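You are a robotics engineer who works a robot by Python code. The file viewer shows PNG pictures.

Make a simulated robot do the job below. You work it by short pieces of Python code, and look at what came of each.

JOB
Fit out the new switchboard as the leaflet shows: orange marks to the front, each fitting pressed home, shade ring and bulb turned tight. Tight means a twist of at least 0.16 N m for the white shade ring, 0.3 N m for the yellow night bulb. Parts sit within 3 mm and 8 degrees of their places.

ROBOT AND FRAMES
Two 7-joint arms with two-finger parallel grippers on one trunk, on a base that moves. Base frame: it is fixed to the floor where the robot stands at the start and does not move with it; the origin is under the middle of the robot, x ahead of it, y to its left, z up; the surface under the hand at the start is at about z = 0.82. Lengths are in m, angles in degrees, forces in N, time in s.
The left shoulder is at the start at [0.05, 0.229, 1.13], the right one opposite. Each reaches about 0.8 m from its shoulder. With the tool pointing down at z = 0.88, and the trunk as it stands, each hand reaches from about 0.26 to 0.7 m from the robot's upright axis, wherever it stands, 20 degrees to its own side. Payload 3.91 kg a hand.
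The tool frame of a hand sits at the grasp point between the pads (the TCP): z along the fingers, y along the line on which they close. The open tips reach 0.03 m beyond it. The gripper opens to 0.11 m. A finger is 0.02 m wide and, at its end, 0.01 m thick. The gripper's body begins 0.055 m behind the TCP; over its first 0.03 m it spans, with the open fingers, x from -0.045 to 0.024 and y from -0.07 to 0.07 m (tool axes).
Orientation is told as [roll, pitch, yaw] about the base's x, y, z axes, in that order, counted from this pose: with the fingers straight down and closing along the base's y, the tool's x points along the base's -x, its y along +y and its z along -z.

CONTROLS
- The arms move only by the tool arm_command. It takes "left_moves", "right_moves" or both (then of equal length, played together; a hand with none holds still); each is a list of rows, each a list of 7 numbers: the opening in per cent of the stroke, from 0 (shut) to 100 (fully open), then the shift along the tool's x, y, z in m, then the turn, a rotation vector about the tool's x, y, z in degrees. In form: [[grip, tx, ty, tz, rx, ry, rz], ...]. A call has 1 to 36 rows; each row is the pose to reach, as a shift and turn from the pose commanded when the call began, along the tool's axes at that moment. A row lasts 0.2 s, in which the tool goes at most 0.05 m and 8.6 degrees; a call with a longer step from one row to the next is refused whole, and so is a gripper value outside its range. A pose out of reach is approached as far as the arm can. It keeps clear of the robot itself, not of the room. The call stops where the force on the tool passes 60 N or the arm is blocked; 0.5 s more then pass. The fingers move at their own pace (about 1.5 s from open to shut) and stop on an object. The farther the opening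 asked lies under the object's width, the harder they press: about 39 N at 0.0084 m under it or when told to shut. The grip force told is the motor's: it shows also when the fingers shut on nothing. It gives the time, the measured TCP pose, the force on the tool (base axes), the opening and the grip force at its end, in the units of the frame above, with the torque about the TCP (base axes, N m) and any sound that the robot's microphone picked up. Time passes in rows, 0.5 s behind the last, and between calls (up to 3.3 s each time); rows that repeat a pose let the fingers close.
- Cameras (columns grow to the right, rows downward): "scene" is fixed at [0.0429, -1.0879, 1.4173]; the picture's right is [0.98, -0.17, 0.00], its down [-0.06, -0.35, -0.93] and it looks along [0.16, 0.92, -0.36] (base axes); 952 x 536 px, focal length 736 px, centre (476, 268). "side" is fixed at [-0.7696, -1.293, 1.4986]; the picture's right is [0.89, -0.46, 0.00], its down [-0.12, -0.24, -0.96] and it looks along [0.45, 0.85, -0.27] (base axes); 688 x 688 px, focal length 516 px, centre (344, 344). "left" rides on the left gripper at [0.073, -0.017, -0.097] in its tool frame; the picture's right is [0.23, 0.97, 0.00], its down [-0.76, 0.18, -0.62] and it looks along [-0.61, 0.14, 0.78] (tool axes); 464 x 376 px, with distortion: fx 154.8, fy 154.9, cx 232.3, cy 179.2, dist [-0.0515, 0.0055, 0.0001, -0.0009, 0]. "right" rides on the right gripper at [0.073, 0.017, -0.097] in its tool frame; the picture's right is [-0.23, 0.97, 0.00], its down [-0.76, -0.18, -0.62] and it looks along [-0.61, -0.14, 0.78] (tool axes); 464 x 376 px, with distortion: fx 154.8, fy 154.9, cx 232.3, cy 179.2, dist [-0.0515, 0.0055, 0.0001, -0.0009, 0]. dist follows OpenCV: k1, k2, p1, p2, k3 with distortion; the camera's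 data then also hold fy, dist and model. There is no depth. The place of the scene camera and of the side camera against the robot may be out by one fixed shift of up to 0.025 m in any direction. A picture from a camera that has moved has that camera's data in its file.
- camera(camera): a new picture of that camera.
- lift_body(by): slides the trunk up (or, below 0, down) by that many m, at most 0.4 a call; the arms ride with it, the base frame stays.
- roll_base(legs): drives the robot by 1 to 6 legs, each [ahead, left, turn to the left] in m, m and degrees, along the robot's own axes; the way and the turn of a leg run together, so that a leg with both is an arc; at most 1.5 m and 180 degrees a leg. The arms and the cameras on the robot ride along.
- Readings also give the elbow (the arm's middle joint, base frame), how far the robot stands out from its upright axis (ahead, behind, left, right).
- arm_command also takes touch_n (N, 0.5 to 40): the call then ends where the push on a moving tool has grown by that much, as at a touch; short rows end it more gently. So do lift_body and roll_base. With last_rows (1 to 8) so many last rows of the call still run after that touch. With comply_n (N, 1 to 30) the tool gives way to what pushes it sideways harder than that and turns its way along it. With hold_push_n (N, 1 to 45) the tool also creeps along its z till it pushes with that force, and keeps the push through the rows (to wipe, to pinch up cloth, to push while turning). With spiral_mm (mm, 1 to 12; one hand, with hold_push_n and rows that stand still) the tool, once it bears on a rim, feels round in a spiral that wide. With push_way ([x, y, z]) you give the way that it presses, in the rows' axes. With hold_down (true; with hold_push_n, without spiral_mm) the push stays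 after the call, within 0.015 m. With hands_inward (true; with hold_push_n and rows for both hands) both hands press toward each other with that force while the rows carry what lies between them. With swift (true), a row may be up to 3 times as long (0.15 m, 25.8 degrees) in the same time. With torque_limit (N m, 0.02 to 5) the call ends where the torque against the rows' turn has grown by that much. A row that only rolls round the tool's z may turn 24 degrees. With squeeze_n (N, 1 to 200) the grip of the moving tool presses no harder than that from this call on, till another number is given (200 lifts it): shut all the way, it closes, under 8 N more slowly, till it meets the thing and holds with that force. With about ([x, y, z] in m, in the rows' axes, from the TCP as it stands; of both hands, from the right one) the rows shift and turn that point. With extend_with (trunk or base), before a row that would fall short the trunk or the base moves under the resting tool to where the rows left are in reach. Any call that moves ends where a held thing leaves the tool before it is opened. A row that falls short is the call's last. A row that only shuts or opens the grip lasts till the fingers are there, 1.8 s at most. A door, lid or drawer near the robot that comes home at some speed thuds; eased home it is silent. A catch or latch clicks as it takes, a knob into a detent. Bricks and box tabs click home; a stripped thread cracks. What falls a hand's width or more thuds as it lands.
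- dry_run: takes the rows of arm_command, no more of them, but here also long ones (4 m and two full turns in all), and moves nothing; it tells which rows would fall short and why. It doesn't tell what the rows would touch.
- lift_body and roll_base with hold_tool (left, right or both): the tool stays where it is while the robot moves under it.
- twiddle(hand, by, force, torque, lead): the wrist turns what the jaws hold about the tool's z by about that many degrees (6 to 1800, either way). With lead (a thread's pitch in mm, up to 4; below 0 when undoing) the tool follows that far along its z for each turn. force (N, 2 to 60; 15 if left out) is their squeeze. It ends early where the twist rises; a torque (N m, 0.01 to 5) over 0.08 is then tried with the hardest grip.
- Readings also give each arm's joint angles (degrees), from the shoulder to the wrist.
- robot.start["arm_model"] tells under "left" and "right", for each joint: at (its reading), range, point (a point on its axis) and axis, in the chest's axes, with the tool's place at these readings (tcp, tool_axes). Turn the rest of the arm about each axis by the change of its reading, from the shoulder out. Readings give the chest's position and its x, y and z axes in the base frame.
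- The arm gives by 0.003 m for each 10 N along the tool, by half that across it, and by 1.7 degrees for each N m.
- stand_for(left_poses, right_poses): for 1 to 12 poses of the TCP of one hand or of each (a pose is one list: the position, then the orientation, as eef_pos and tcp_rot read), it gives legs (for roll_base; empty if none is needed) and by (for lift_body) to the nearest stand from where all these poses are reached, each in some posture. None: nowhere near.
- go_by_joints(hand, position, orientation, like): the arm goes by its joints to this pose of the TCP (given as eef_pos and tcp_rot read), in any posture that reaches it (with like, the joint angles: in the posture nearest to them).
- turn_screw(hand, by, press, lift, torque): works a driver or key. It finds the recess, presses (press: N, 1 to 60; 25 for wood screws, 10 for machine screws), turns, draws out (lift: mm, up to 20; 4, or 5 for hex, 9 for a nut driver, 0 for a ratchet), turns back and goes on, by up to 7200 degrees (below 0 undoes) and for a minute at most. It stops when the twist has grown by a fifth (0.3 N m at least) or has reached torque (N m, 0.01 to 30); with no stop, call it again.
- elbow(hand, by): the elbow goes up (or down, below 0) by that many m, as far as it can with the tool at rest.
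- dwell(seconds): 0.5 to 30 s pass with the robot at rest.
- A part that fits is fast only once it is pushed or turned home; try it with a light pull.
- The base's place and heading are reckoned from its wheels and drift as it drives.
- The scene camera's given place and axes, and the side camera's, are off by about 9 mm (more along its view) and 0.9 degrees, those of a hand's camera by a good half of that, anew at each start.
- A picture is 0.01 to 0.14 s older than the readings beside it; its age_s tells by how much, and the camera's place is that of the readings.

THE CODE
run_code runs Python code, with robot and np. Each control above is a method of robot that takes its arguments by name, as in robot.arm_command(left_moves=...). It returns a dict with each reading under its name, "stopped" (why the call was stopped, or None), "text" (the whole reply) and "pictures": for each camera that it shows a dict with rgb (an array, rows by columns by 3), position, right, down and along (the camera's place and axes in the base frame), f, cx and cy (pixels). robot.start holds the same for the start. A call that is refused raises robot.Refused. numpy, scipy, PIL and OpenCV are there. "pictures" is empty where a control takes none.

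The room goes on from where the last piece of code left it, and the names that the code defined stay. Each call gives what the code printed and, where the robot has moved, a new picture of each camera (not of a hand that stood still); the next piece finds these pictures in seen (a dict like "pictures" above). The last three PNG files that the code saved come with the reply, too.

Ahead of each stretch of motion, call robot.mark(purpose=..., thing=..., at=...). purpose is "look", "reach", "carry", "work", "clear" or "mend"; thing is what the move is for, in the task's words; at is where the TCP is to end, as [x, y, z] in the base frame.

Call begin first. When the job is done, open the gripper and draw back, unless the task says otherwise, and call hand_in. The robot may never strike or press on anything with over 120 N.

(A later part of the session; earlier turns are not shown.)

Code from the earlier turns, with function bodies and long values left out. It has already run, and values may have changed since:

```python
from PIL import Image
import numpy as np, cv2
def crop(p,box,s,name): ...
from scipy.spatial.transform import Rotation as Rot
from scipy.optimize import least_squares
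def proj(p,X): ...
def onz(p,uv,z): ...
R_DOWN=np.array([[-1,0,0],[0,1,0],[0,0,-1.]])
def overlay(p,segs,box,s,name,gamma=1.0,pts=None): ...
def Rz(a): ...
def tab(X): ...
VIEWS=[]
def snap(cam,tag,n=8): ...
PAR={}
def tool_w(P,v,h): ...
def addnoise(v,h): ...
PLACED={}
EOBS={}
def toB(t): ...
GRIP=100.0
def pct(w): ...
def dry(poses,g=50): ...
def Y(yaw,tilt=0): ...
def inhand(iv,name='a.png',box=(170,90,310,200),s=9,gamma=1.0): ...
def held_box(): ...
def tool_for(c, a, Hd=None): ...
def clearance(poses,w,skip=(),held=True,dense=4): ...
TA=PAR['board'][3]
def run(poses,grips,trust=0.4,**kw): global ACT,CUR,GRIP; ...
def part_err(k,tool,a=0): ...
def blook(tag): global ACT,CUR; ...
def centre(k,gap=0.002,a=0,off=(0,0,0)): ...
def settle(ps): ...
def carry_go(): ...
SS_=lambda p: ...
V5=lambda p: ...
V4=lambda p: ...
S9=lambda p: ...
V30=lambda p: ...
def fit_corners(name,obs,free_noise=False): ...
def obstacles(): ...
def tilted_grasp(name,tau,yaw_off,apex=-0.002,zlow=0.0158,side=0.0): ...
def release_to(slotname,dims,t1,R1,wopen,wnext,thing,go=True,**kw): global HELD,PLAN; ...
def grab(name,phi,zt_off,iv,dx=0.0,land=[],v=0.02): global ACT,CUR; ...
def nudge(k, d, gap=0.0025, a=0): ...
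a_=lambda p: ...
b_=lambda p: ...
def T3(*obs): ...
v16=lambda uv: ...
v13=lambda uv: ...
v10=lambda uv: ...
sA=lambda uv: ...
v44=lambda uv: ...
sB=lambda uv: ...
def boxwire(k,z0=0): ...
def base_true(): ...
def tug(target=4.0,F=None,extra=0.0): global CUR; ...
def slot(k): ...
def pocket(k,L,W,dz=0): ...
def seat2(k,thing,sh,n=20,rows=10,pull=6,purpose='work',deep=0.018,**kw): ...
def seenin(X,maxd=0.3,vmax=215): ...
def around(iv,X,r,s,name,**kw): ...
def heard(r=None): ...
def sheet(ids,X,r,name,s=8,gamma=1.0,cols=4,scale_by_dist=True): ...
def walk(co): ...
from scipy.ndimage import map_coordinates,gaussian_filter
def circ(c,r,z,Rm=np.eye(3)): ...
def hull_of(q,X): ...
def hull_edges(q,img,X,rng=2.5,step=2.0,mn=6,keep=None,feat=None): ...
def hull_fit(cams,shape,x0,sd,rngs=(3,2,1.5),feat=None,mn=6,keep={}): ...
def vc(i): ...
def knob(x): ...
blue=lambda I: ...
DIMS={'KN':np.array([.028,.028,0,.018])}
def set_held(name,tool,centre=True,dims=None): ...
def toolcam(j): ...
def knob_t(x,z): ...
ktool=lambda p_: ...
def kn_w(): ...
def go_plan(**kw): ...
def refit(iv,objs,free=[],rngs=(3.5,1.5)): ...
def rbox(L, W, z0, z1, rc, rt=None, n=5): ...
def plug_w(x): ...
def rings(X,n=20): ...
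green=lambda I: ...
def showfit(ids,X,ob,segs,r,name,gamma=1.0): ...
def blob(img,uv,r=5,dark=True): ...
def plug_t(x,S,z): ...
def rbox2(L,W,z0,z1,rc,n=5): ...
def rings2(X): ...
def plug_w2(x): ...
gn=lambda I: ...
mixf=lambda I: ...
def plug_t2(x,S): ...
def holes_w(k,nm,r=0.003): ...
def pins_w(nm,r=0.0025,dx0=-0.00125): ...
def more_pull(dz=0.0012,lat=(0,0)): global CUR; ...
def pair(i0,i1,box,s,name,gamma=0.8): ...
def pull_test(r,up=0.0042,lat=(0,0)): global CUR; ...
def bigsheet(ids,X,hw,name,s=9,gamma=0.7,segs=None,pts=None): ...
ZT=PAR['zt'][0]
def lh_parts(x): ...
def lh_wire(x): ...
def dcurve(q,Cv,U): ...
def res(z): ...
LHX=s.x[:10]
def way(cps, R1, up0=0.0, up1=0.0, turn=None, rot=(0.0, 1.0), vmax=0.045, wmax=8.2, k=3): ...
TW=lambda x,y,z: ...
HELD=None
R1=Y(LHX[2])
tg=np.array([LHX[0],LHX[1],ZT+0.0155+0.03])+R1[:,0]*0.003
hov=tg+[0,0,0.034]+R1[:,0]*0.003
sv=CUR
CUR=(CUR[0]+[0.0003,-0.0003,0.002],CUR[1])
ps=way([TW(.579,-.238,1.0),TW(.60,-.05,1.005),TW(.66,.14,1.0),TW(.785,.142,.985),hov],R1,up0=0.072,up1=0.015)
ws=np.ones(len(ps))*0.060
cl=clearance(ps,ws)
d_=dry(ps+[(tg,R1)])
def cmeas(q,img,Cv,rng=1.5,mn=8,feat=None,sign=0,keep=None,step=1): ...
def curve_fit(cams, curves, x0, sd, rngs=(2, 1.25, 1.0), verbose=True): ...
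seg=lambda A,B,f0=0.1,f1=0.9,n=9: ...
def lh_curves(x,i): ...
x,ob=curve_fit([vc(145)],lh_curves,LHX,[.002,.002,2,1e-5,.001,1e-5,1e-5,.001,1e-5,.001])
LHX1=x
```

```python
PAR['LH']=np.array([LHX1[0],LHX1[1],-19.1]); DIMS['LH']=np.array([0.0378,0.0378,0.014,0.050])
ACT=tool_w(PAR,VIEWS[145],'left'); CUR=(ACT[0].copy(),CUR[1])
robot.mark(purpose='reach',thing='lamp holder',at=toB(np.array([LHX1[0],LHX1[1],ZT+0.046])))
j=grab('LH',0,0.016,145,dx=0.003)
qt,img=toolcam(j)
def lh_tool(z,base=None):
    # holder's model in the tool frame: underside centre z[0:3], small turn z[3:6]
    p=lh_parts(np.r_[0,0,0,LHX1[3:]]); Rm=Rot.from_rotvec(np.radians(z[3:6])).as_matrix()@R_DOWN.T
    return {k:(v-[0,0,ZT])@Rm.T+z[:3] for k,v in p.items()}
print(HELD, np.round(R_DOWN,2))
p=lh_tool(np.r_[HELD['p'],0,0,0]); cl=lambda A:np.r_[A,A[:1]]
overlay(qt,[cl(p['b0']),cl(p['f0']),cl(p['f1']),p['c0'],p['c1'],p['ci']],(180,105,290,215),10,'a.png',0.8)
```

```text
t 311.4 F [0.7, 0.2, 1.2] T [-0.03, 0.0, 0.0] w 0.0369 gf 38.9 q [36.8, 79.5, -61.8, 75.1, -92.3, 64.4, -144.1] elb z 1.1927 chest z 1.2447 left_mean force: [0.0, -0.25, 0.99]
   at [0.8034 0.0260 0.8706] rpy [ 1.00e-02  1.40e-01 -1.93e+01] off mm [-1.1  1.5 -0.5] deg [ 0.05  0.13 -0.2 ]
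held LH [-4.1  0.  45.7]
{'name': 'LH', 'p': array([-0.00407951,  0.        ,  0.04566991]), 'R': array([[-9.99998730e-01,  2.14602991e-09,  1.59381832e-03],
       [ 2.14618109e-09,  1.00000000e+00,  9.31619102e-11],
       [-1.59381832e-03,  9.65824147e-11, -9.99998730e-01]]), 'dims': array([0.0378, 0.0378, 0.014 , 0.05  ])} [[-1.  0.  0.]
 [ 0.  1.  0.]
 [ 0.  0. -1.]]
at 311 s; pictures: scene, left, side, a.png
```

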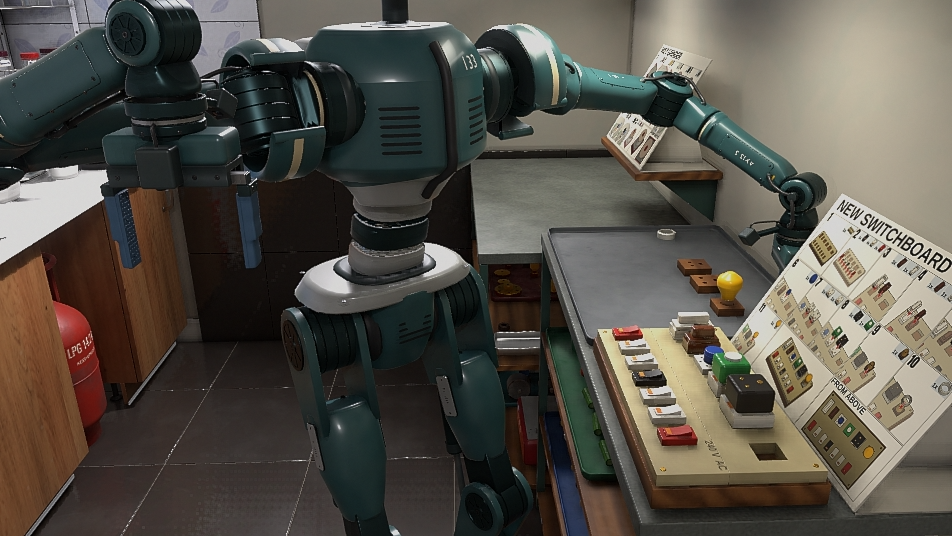

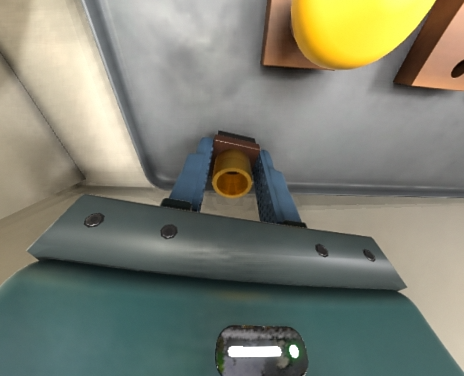

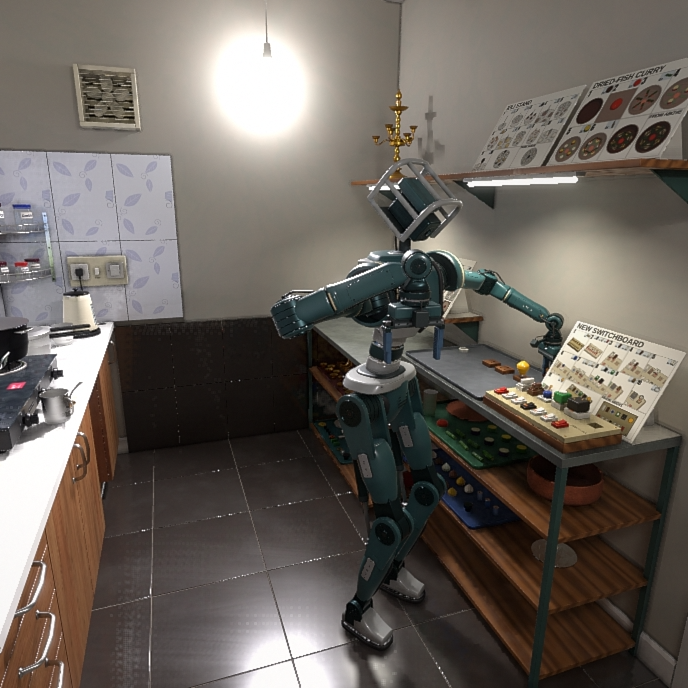

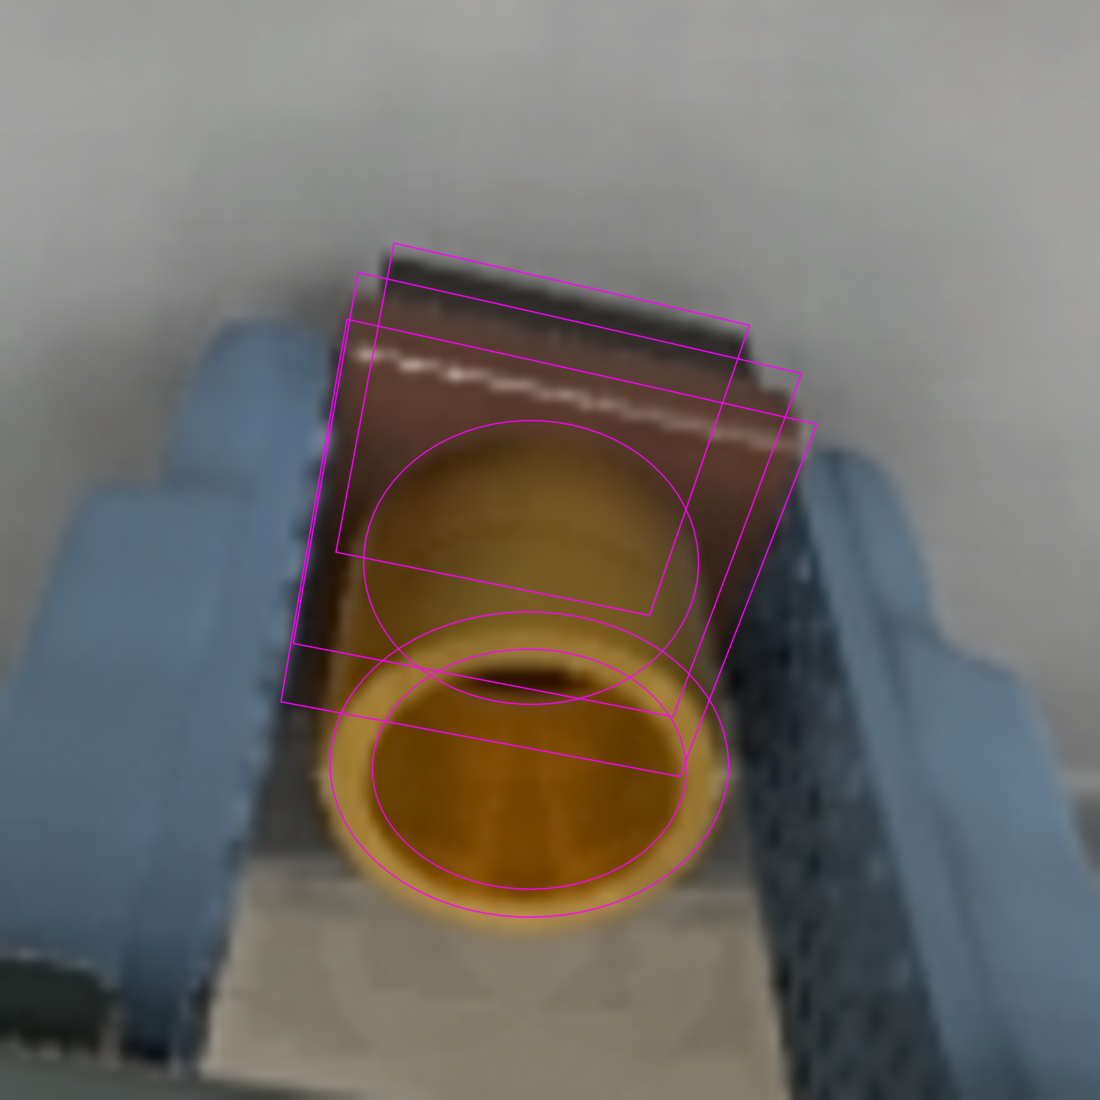

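```python
def lh_tool(z):
    p=lh_parts(np.r_[0,0,0,LHS]); Rm=Rot.from_rotvec(np.radians(z[3:6])).as_matrix()@R_DOWN.T
    return {k:(v-[0,0,ZT])@Rm.T+z[:3] for k,v in p.items()}
LHS=LHX1[3:].copy(); LHS[0]=0.034; LHS[1]=0.038; LHS[2]=0.014
def c_tool(z,i):
    p=lh_tool(z); return [(p['c1'][::2],{}),(p['ci'][::2],{}),(seg(p['b0'][1],p['b0'][2]),{})]
z0=np.r_[HELD['p']+[-0.001,-0.0003,0],0,0,0]
for sdz in(1e-5,0.002):
    z,ob=curve_fit([toolcam(146)],c_tool,z0,[.002,.001,sdz,.2,.3,1])
p=lh_tool(z); overlay(qt,[cl(p['b0']),cl(p['f0']),cl(p['f1']),p['c0'],p['c1'],p['ci']],(195,120,275,205),12,'a.png',0.8,ob[0])
# the barrel's top, from all views in the world
def lh_c2(x,i):
    xx=x[:10].copy(); xx[:2]+=x[10+2*i:12+2*i]; p=lh_parts(xx); return [(p['c1'][::2],{}),(p['ci'][::2],{})]
ids=[66,130,132,120,145]
x,ob2=curve_fit([vc(i) for i in ids],lh_c2,np.r_[LHX1,np.zeros(10)],[.002,.002,1e-3,1e-5,1e-5,1e-5,1e-5,.001,.002,.001]+[.0005]*10)
```

```text
fit [-0.00552, -0.00015, 0.04567, -0.00335, 0.00915, 0.09637] n [[36, 37, 9]] med 0.11
fit [-0.00539, -0.0002, 0.04543, 0.01326, -0.05436, 0.08704] n [[36, 37, 9]] med 0.1
fit [0.80699, 0.0232, -18.95805, 0.03322, 0.03789, 0.01362, 0.02278, 0.01411, 0.05037, 0.01126, -0.00084, 2e-05, 8e-05, -0.00099, 0.0007, -0.00014, -8e-05, 0.0003, 0.0, 0.00035] n [[21, 37], [17, 37], [18, 37], [21, 37], [36, 37]] med 0.12
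at 311 s; pictures: a.png
```

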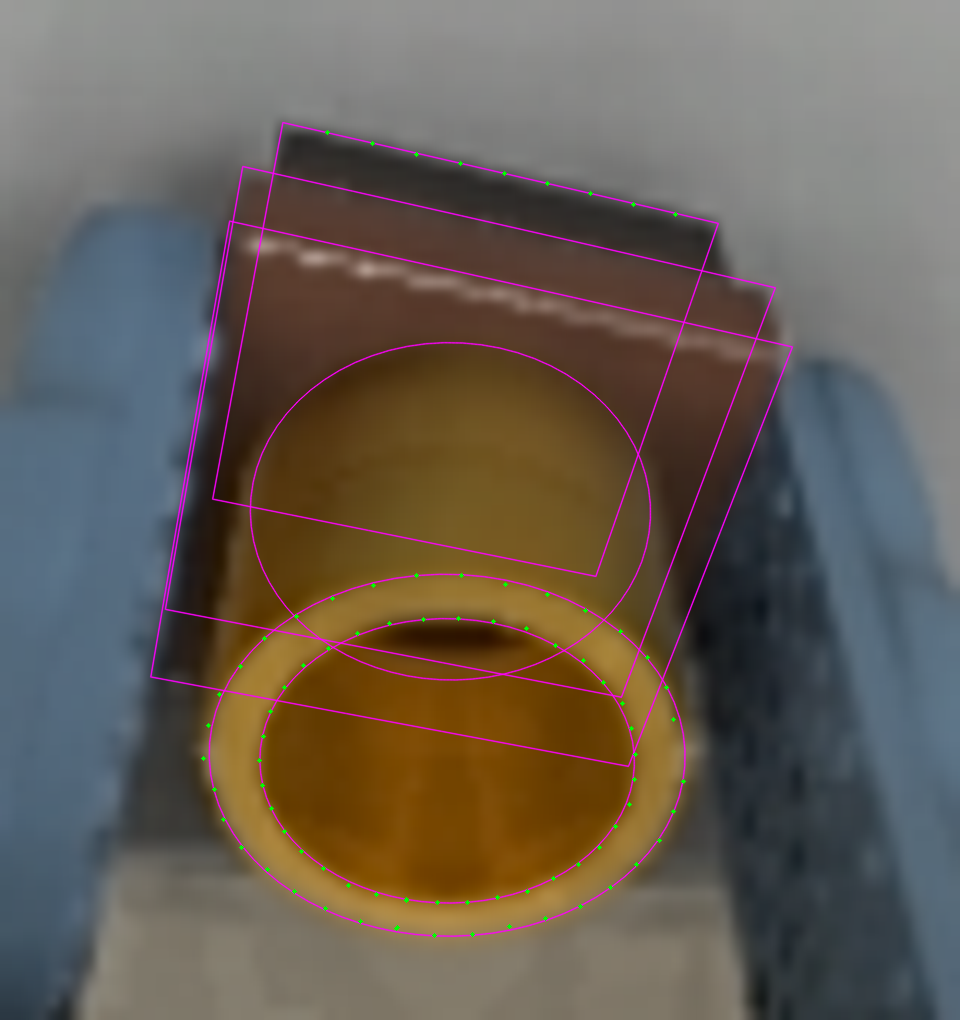

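```python
HELD['p']=np.array([-0.0054,-0.0002,0.0454]); HELD['R']=R_DOWN.T.copy(); HELD['dims']=np.array([0.038,0.038,0.014,0.050])
c,a0=slot('R6'); t1,R1=tool_for(c+[0,0,0.008],a0); print(tab(t1))
tt=tab(t1); t0=tab(CUR[0])
ps=way([TW(t0[0]-.008,t0[1]+.003,.995),TW(.66,.14,1.005),TW(.60,-.05,1.005),TW(tt[0],tt[1]+.03,1.01),TW(tt[0],tt[1],.99),t1],R1,up0=0.04,up1=0.035)
cl_=clearance(ps,0.037); print(len(ps),cl_); print(np.round([tab(p[0]) for p in ps],3).tolist()); d_=dry(ps+[(t1-[0,0,0.03],R1)],0); print(d_)
if min(v[0] for v in cl_.values())>6 and 'every row' in d_:
    PLAN=(ps,'R6','lamp holder',t1,0.008); iv=carry_go(); part_err('R6',ACT)
    z,ob=curve_fit([toolcam(iv)],c_tool,np.r_[HELD['p'],0,0,0],[.002,.001,.001,.2,.3,1])
    inhand(iv,'a.png',(170,90,310,210),8)
```

```text
[ 0.57117245 -0.31365782  0.92024222]
19 {'board': (8.0, 18), 'wall': (8.7, 1), 'R5': (13.8, 18), 'rimB': (18.4, 0), 'leaflet': (20.1, 0)}
[[0.792, 0.139, 0.883], [0.792, 0.139, 0.912], [0.782, 0.14, 0.951], [0.754, 0.138, 0.984], [0.714, 0.127, 0.999], [0.677, 0.105, 1.003], [0.649, 0.071, 1.004], [0.63, 0.031, 1.005], [0.616, -0.011, 1.005], [0.606, -0.054, 1.006], [0.597, -0.098, 1.006], [0.59, -0.141, 1.007], [0.584, -0.185, 1.007], [0.579, -0.229, 1.006], [0.574, -0.273, 1.002], [0.571, -0.309, 0.981], [0.571, -0.314, 0.947], [0.571, -0.314, 0.928], [0.571, -0.314, 0.92]]
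every row is in reach
t 315.8 F [-0.1, 0.4, -1.0] T [-0.01, -0.04, -0.01] w 0.0369 gf 38.8 q [67.2, 11.5, -67.3, 47.0, -118.1, 87.0, -95.3] elb z 1.1349 chest z 1.248
   at [0.5195 -0.3927 0.9220] rpy [-0.1   0.18 -8.38] off mm [-1.7 -1.6  1.7] deg [-0.08  0.19 -0.27]
view 147 {'B': 4} (4, 0.57) noise mm [-0.1 -0.5  0.1] deg [-0.    0.    0.02]
   part vs R6 mm [-1.58 -2.45  9.79] deg [-0.11  0.18 -0.25]
fit [-0.00433, -0.00033, 0.04481, 0.02558, 0.61307, -0.30317] n [[27, 37, 9]] med 0.11
at 316 s; pictures: scene, left, side, a.png
```

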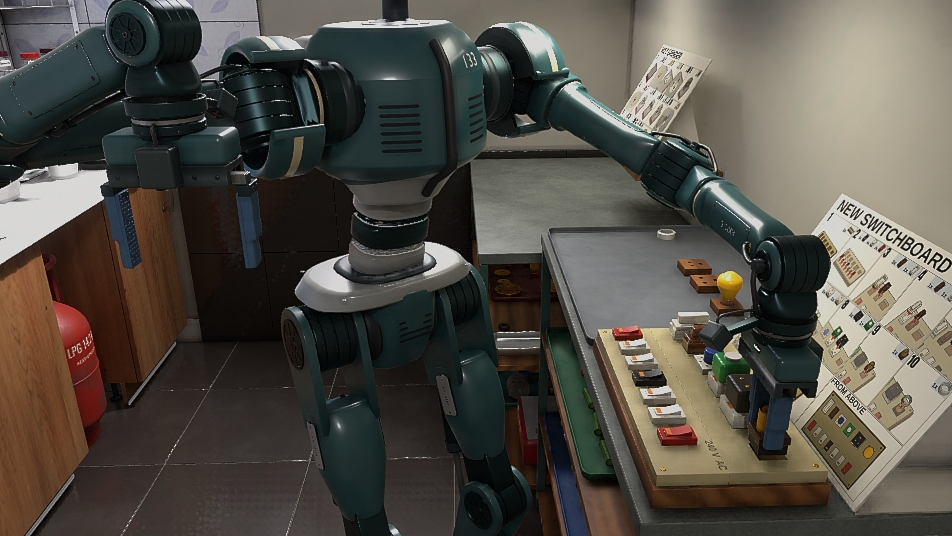

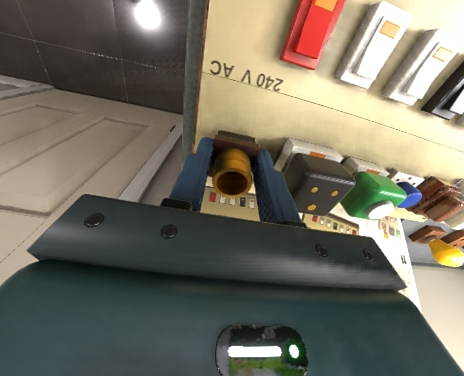

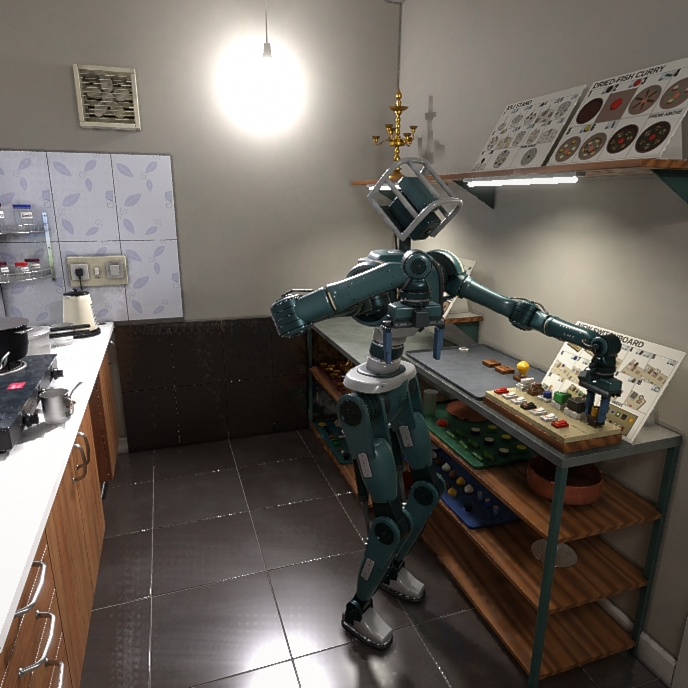

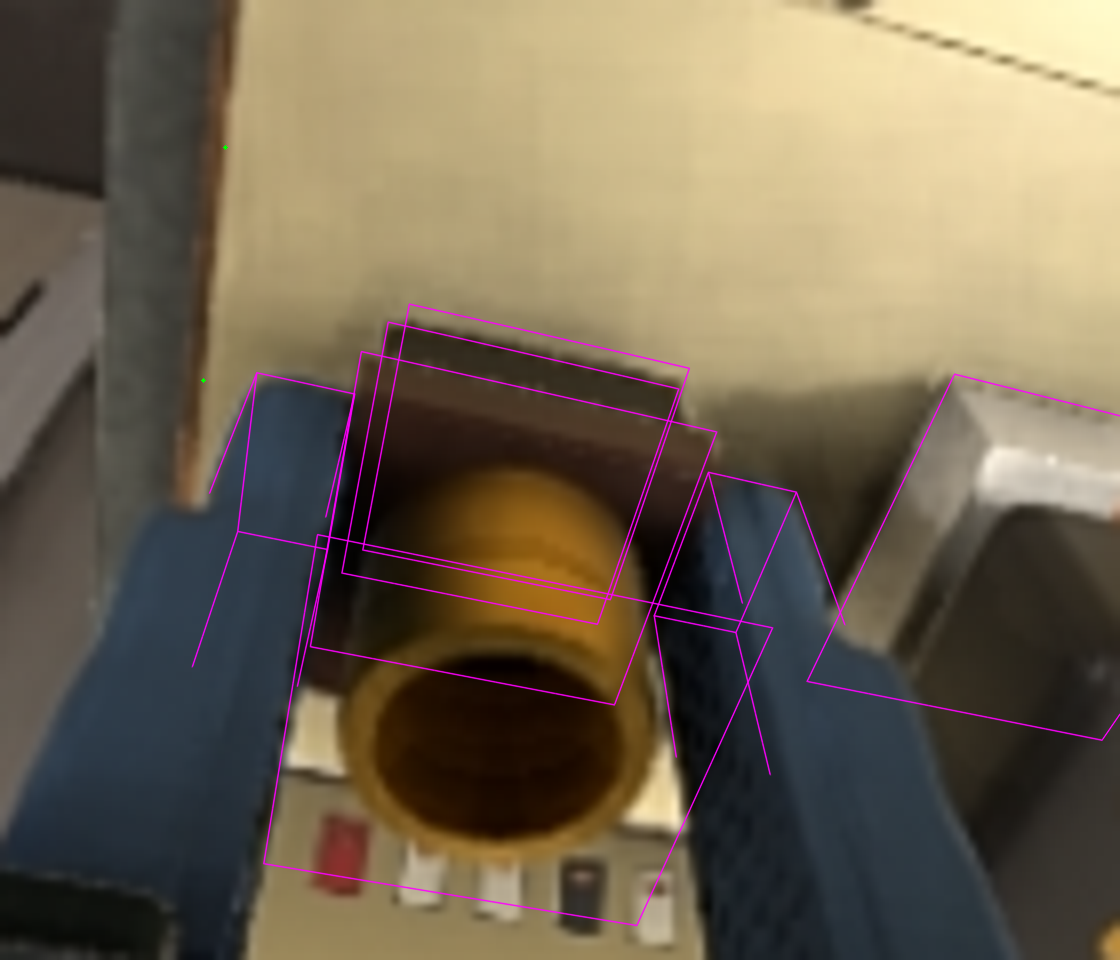

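```python
ZB=slot('R6')[0][2]
def plane_shift(i,refs,box,step=0.0004,show=None):
    # shift (table axes) by which view i must be moved so that the board's print matches the reference views
    xs=np.arange(box[0],box[1],step); ys=np.arange(box[2],box[3],step); G_=np.stack(np.meshgrid(xs,ys,indexing='ij'),-1); P_=np.concatenate([G_,np.full(G_.shape[:2]+(1,),ZB)],-1)
    def samp(k,sh=(0,0)):
        q=vc(k)[0]; uv=proj(q,(P_-[sh[0],sh[1],0])@Rz(TA).T); g=map_coordinates(VIEWS[k]['p']['f32'].mean(2),[uv[...,1],uv[...,0]],order=1,mode='nearest')
        from scipy.ndimage import gaussian_filter as gf
        g=gf(g,1.5)/gf(g,12)-1; return g/g.std()
    out=[]; ims=[samp(i)]
    for k in refs:
        g0=samp(k); best=min(((np.mean((samp(i,(a,b))-g0)**2),a,b) for a in np.arange(-3,4)*.001 for b in np.arange(-3,4)*.001))
        s=least_squares(lambda z:(samp(i,z*1e-3)-g0)[5:-5,5:-5].ravel(),np.array(best[1:])*1e3+1e-3,diff_step=None,jac='3-point'); out.append(s.x); ims.append(g0)
        print('  ref',k,VIEWS[k]['tag'],np.round(s.x,2),'rms',round(np.sqrt(np.mean(s.fun**2)),2))
    if show: Image.fromarray(np.clip(np.hstack(ims)*40+150,0,255).astype(np.uint8)).resize((ims[0].shape[1]*len(ims)*2,ims[0].shape[0]*2)).save(show)
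    return np.median(out,0)*1e-3
q=vc(147)[0]; print(np.round([tab(onz(q,np.array(u,float),ZB)) for u in((208,58),(285,78),(285,93),(208,78))],4))
print([(i,v['tag'],len(EOBS.get((i,'R6'),[]))) for i,v in enumerate(VIEWS) if len(EOBS.get((i,'R6'),[]))>=8])
snap('scene','R6 hover'); js=len(VIEWS)-1
t,R=ACT; p=lh_tool(np.r_[HELD['p'],0,0,0]); ws_=[t+cl(p[k])@R.T for k in('b0','f0','f1')]+pocket('R6',.0346,.0346)
q=vc(js)[0]; uv=proj(q,slot('R6')[0]); bx=(int(uv[0])-32,int(uv[1])-42,int(uv[0])+32,int(uv[1])+18)
Image.fromarray(np.hstack([overlay(q,[],bx,10,None,0.6),overlay(q,ws_,bx,10,None,0.6)])).save('b.png')
Image.fromarray(np.hstack([overlay(toolcam(k)[0],[cl(p['b0']),p['c1'],p['ci']],(200,122,270,202),9,None,0.6) for k in(146,147)])).save('c.png')
```

```text
[[ 0.5084 -0.3504  0.8668]
 [ 0.5072 -0.2888  0.8668]
 [ 0.5173 -0.2843  0.8668]
 [ 0.5215 -0.3485  0.8668]]
[(0, 'start', 14), (12, 'drive1', 9), (15, 'drive2', 8), (52, 'after drive', 14), (53, 'F6 hover', 13), (54, 'F6 in', 10), (57, 'F7 hover', 9), (58, 'F7 centred', 9), (59, 'F7 in', 8), (99, 'R3 hover', 9), (100, 'R3 centred', 9), (112, 'R4 hover', 16), (113, 'R4 centred', 16), (114, 'R4 in', 16), (117, 'R5 hover', 15), (118, 'R5 centred', 15), (119, 'R5 in', 14), (124, 'SSp hover', 16), (126, 'SSp centred', 16), (128, 'SSp in', 16), (133, 'BSp hover', 16), (135, 'BSp in', 15), (138, 'BSp pulled', 16), (139, 'BS regrip', 13), (140, 'BS over again', 14), (141, 'R5 centred 2', 15), (142, 'R5 in', 13), (144, 'R5 pulled', 13)]
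at 316 s; pictures: b.png, c.png
```

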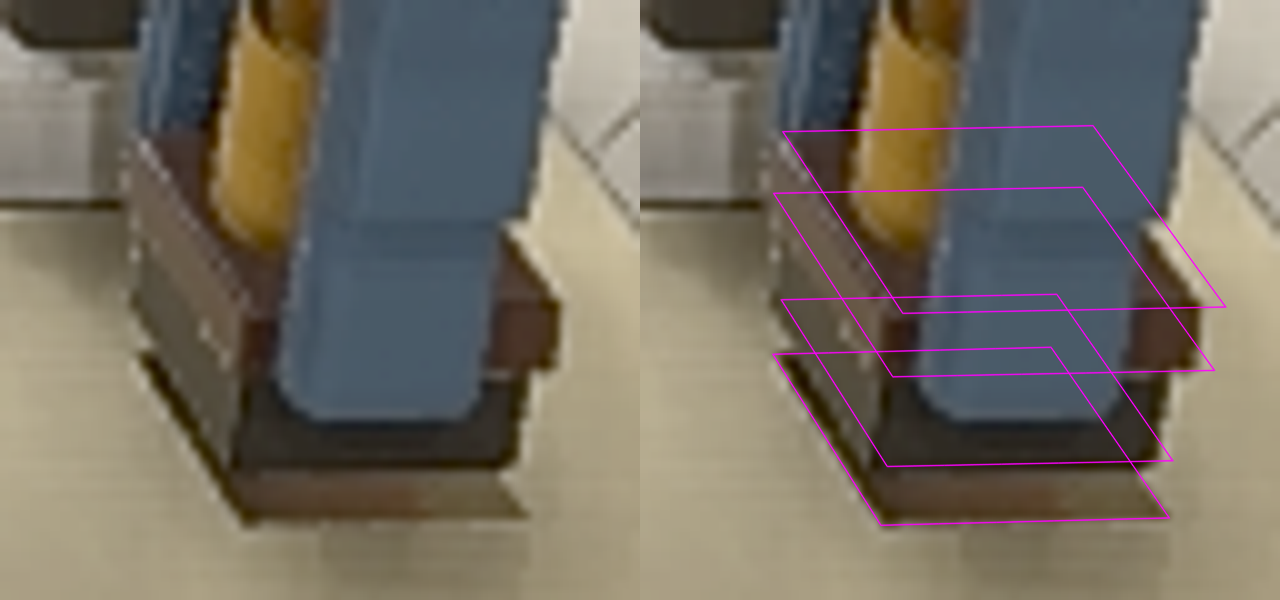

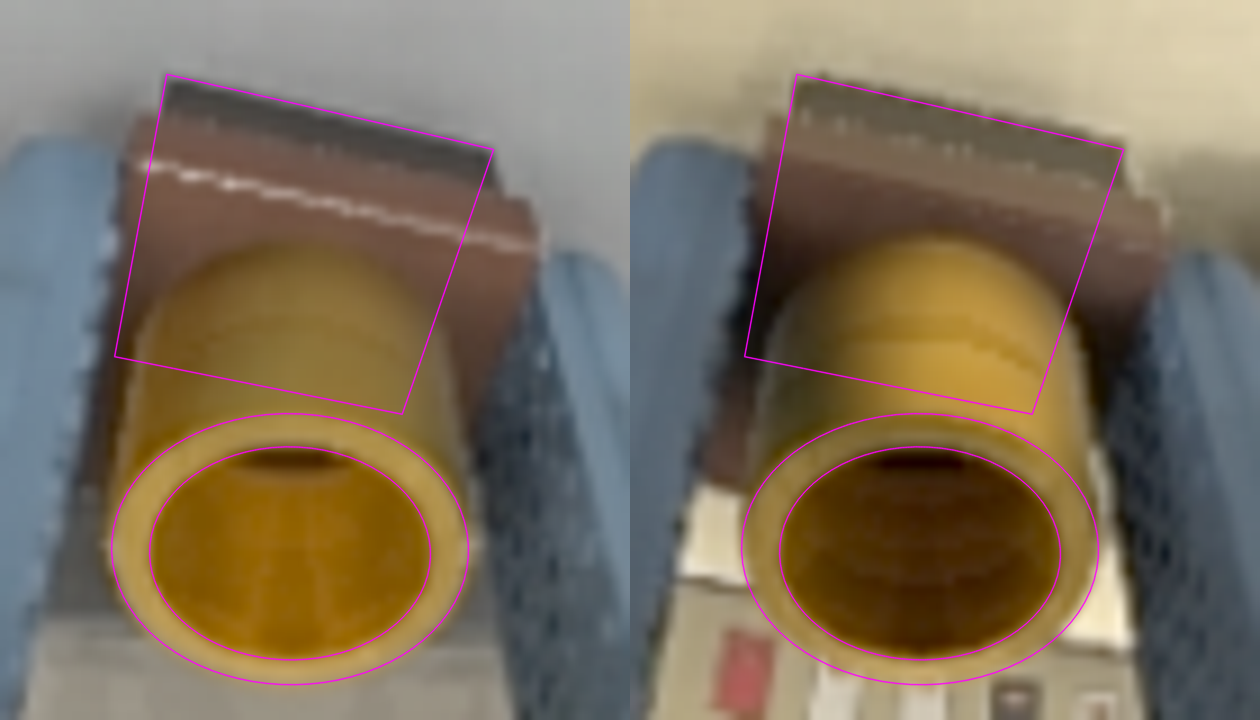

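```python
TXT=(0.500,0.528,-0.354,-0.280)
sh=plane_shift(147,[53,57,117,133,140,144],TXT,show='a.png'); print(sh)
for k in(53,57,117,133,140): print(k,end=''); plane_shift(144,[k],TXT)
```

```text
ref 53 F6 hover [-1.64 -0.3 ] rms 0.37
  ref 57 F7 hover [-1.82 -0.03] rms 0.21
  ref 117 R5 hover [-1.66 -0.12] rms 0.18
  ref 133 BSp hover [-1.58 -0.16] rms 0.24
  ref 140 BS over again [-1.66 -0.19] rms 0.16
  ref 144 R5 pulled [-1.86 -0.13] rms 0.17
[-0.00166329 -0.00014713]
53  ref 53 F6 hover [ 0.22 -0.17] rms 0.33
57  ref 57 F7 hover [0.04 0.09] rms 0.2
117  ref 117 R5 hover [0.2  0.01] rms 0.15
133  ref 133 BSp hover [ 0.29 -0.04] rms 0.21
140  ref 140 BS over again [ 0.2  -0.07] rms 0.14
at 316 s; pictures: none, as the robot has not moved
```

```python
def tlook(tag,refs=[57,117,133,140],box=None):
    global ACT,CUR
    snap('left',tag); iv=len(VIEWS)-1; v=VIEWS[iv]; v['held']=held_box() if HELD else None; addnoise(v,'left'); k='nl%.2f'%v['read']['t']
    PAR[k][:3]=Rz(TA)@[-0.0016,-0.0004,0]
    sh=plane_shift(iv,refs,box or TXT); PAR[k][:3]+=Rz(TA)@[sh[0],sh[1],0]; print('view',iv,'noise',np.round(PAR[k][:3]*1000,2))
    ACT=tool_w(PAR,v,'left'); CUR=(ACT[0].copy(),CUR[1]); return iv
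def scene_check(segs,X,name='b.png',hw=32,up=42,dn=18,s=10,gamma=0.6):
    snap('scene','check'); js=len(VIEWS)-1; q=vc(js)[0]; uv=proj(q,X); bx=(int(uv[0])-hw,int(uv[1])-up,int(uv[0])+hw,int(uv[1])+dn)
    Image.fromarray(np.hstack([overlay(q,[],bx,s,None,gamma),overlay(q,segs,bx,s,None,gamma)])).save(name); return js
k='nl%.2f'%VIEWS[147]['read']['t']; PAR[k][:3]+=Rz(TA)@[sh[0],sh[1],0]; ACT=tool_w(PAR,VIEWS[147],'left'); CUR=(ACT[0].copy(),CUR[1])
HELD['p']=np.array([-0.0052,-0.0002,0.0454]); part_err('R6',ACT)
centre('R6',0.002,off=(-0.0002,-0.0002,0))
iv=tlook('R6 centred'); part_err('R6',ACT)
t,R=ACT; p=lh_tool(np.r_[HELD['p'],0,0,0]); scene_check([t+cl(p[k])@R.T for k in('b0','f0','f1')]+pocket('R6',.0346,.0346),slot('R6')[0])
```

```text
part vs R6 mm [-3.44 -2.57  9.79] deg [-0.11  0.18 -0.25]
t 316.5 F [-0.6, -2.0, 0.8] T [-0.1, 0.06, 0.03] w 0.0369 gf 39.2 q [66.5, 12.0, -67.5, 46.9, -118.1, 86.1, -95.7] elb z 1.1319 chest z 1.248
   at [0.5223 -0.3899 0.9135] rpy [-0.15  0.16 -8.45] off mm [ 0.9  1.3 -0.8] deg [-0.12  0.15 -0.3 ]
  ref 57 F7 hover [ 0.64 -0.29] rms 0.2
  ref 117 R5 hover [ 0.8  -0.38] rms 0.15
  ref 133 BSp hover [ 0.89 -0.42] rms 0.21
  ref 140 BS over again [ 0.8  -0.46] rms 0.14
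view 149 noise [-0.9  -0.68  0.  ]
   part vs R6 mm [-0.25  0.39  1.22] deg [-0.15  0.16 -0.34]
at 317 s; pictures: scene, left, side, b.png
```

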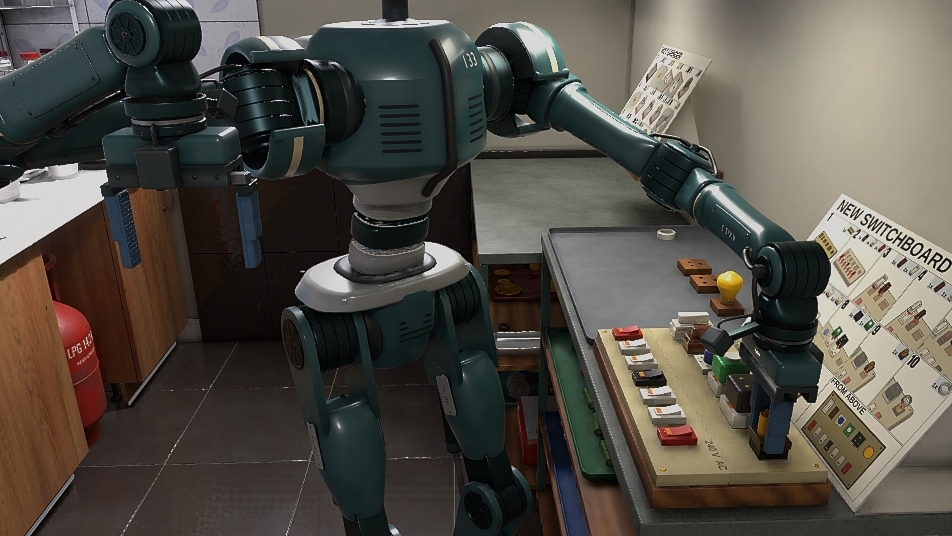

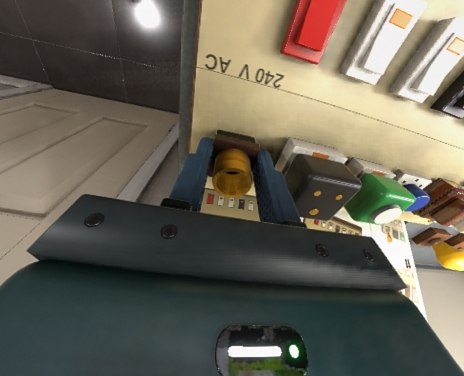

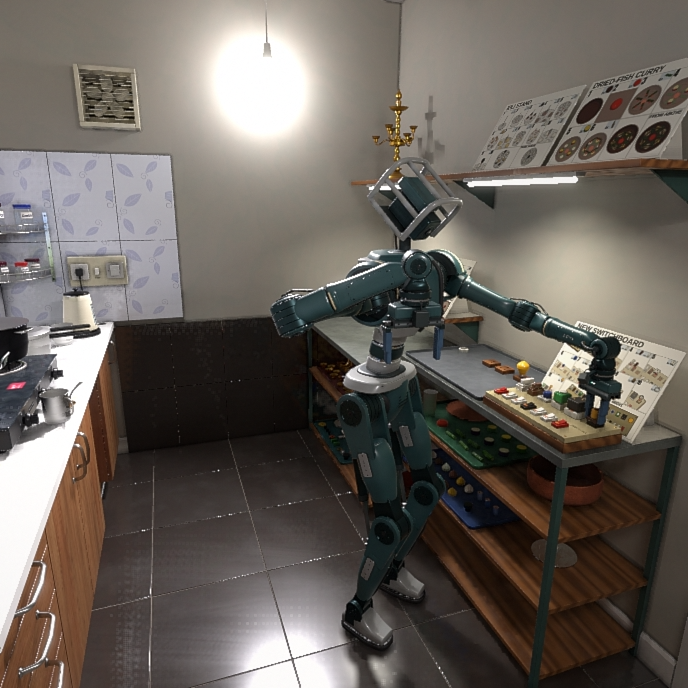

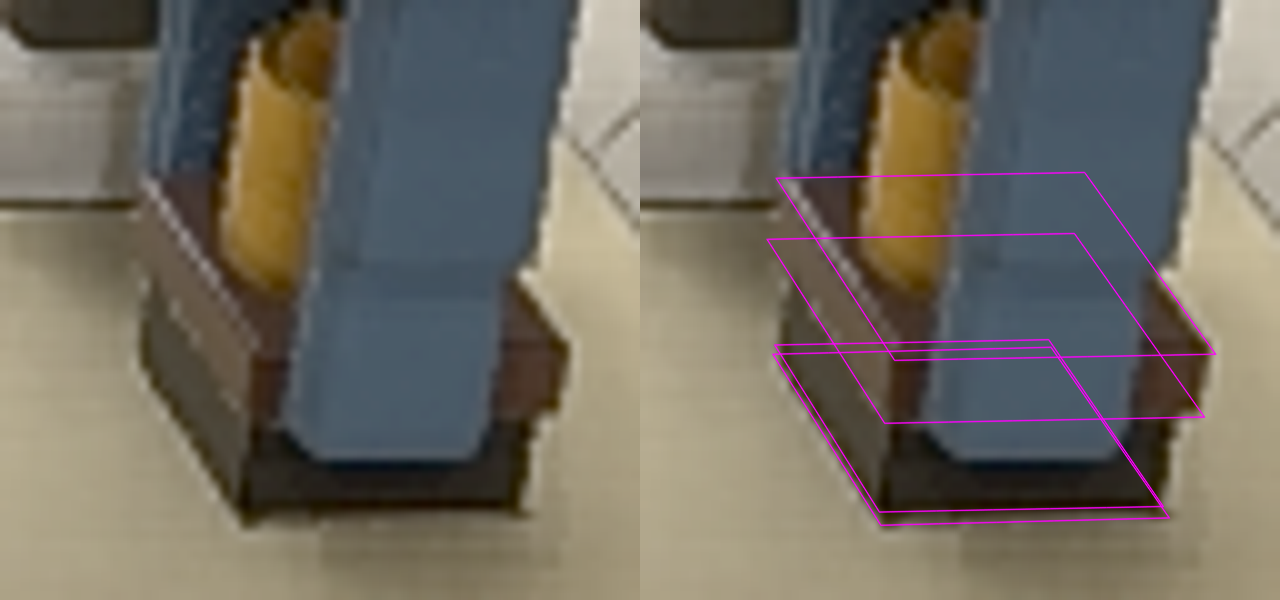

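```python
robot.mark(purpose='work',thing='lamp holder',at=toB(CUR[0]-[0,0,0.015]))
p=(CUR[0]+Rz(TA)@[0.0002,0.0001,0],CUR[1]); r=run([p]*10,GRIP,hold_push_n=20)
iv=tlook('R6 in'); d,rv=part_err('R6',ACT); print(heard())
```

```text
t 318.7 F [-1.0, 0.1, 19.1] T [0.17, 0.04, 0.08] w 0.0369 gf 39.0 q [65.9, 10.5, -68.0, 43.3, -118.3, 83.8, -97.2] elb z 1.1289 chest z 1.2478 left_mean force: [-1.5, -1.58, 11.95] heard: snap
   at [0.5233 -0.3908 0.8998] rpy [-0.22  0.1  -8.28] off mm [  1.8  -0.3 -13.7] deg [-0.17  0.08 -0.08]
  ref 57 F7 hover [-0.63 -0.4 ] rms 0.22
  ref 117 R5 hover [-0.48 -0.48] rms 0.19
  ref 133 BSp hover [-0.39 -0.53] rms 0.24
  ref 140 BS over again [-0.48 -0.56] rms 0.17
view 151 noise [-2.18 -0.6   0.  ]
   part vs R6 mm [ -0.28  -0.48 -12.49] deg [-0.22  0.1  -0.17]
['heard: snap']
at 319 s; pictures: scene, left, side
```

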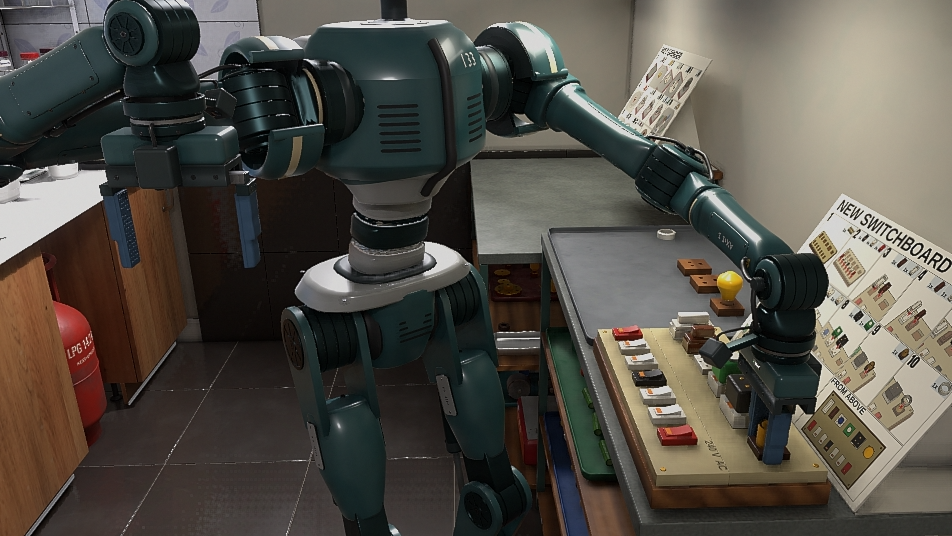

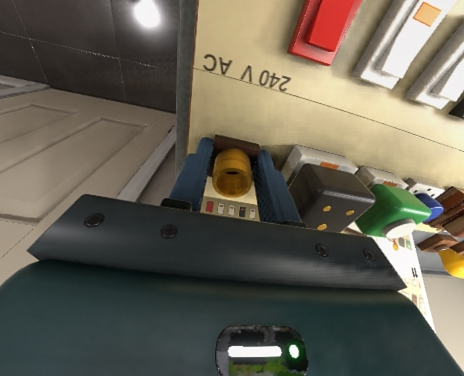

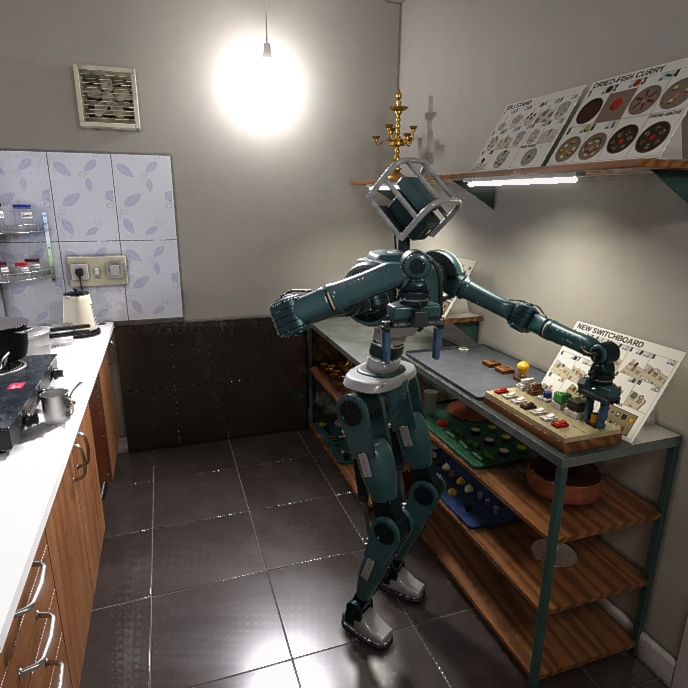

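```python
c6,a6=slot('R6')
def lh_seated(dz=0,dxy=(0,0)):
    p=lh_parts(np.r_[c6[0]+dxy[0],c6[1]+dxy[1],a6,LHS]); return {k:v+[0,0,ZB-0.014-ZT+dz] for k,v in p.items()}
p=lh_seated(); scene_check([cl(p['f0']),cl(p['f1']),p['c1']],c6)
f=pull_test(r,0.0038)
iv=tlook('R6 pulled'); d,rv=part_err('R6',ACT)
```

```text
t 319.6 F [-0.6, -3.7, -1.9] T [-0.07, -0.01, 0.07] w 0.0369 gf 39.0 q [65.8, 11.1, -68.1, 44.7, -118.2, 84.1, -96.5] elb z 1.1282 chest z 1.2468 left_mean force: [-1.21, -2.86, -1.29]
   at [0.5234 -0.3909 0.8998] rpy [-0.21  0.11 -8.28] off mm [ 2.3  0.5 -3.7] deg [-0.14  0.08 -0.07]
   pull -1.9 rose 0.09 []
  ref 57 F7 hover [-0.71 -0.37] rms 0.23
  ref 117 R5 hover [-0.56 -0.46] rms 0.19
  ref 133 BSp hover [-0.47 -0.51] rms 0.25
  ref 140 BS over again [-0.56 -0.53] rms 0.17
view 153 noise [-2.26 -0.57  0.  ]
   part vs R6 mm [ -0.29  -0.48 -12.41] deg [-0.21  0.11 -0.16]
at 320 s; pictures: scene, side, b.png
```

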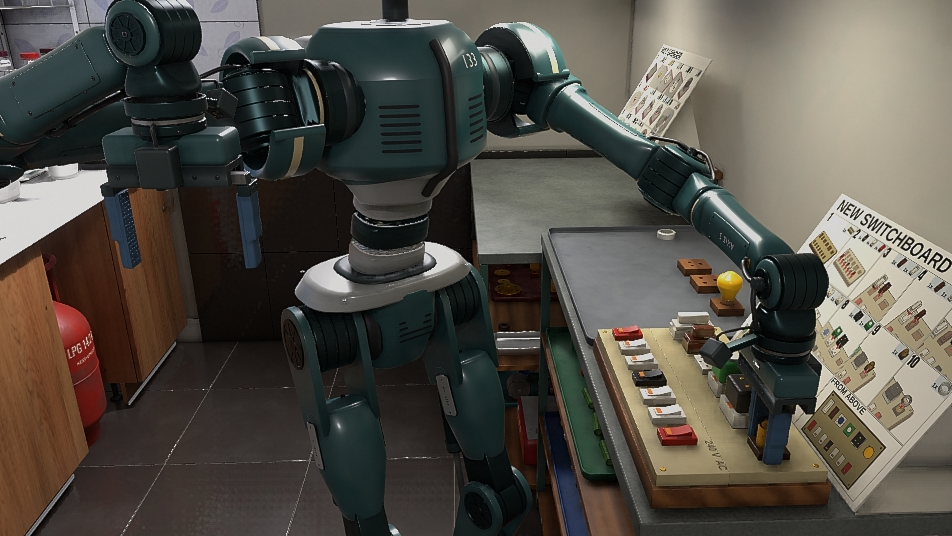

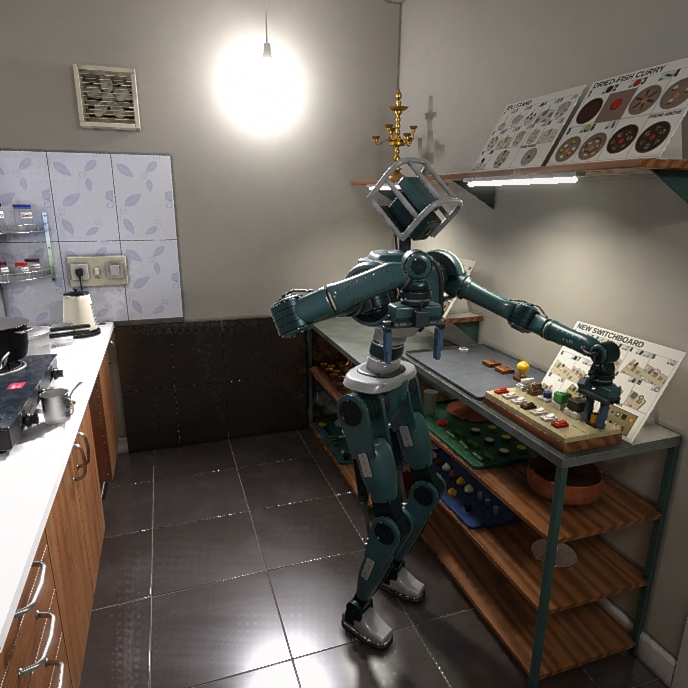

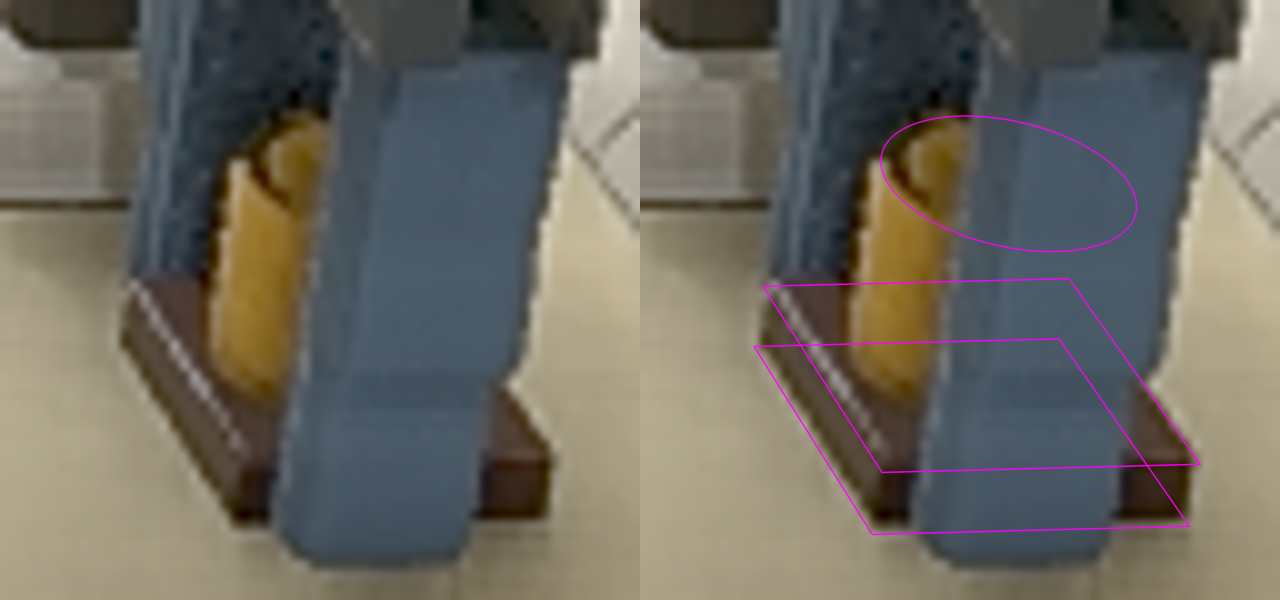

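```python
f=more_pull(0.0022,lat=(0,-0.0004))
```

```text
t 320.3 F [-1.4, -4.4, -5.0] T [-0.13, -0.03, 0.03] w 0.0369 gf 38.9 q [65.8, 11.2, -68.2, 44.8, -118.2, 84.1, -96.4] elb z 1.1273 chest z 1.2469 left_mean force: [-0.88, -4.66, -5.74]
   at [0.5234 -0.3908 0.8998] rpy [-0.21  0.12 -8.28] off mm [ 2.3  1.  -2.2] deg [-0.12  0.07 -0.06]
   pull -5.0 rose -0.0 []
at 320 s; pictures: scene, side
```

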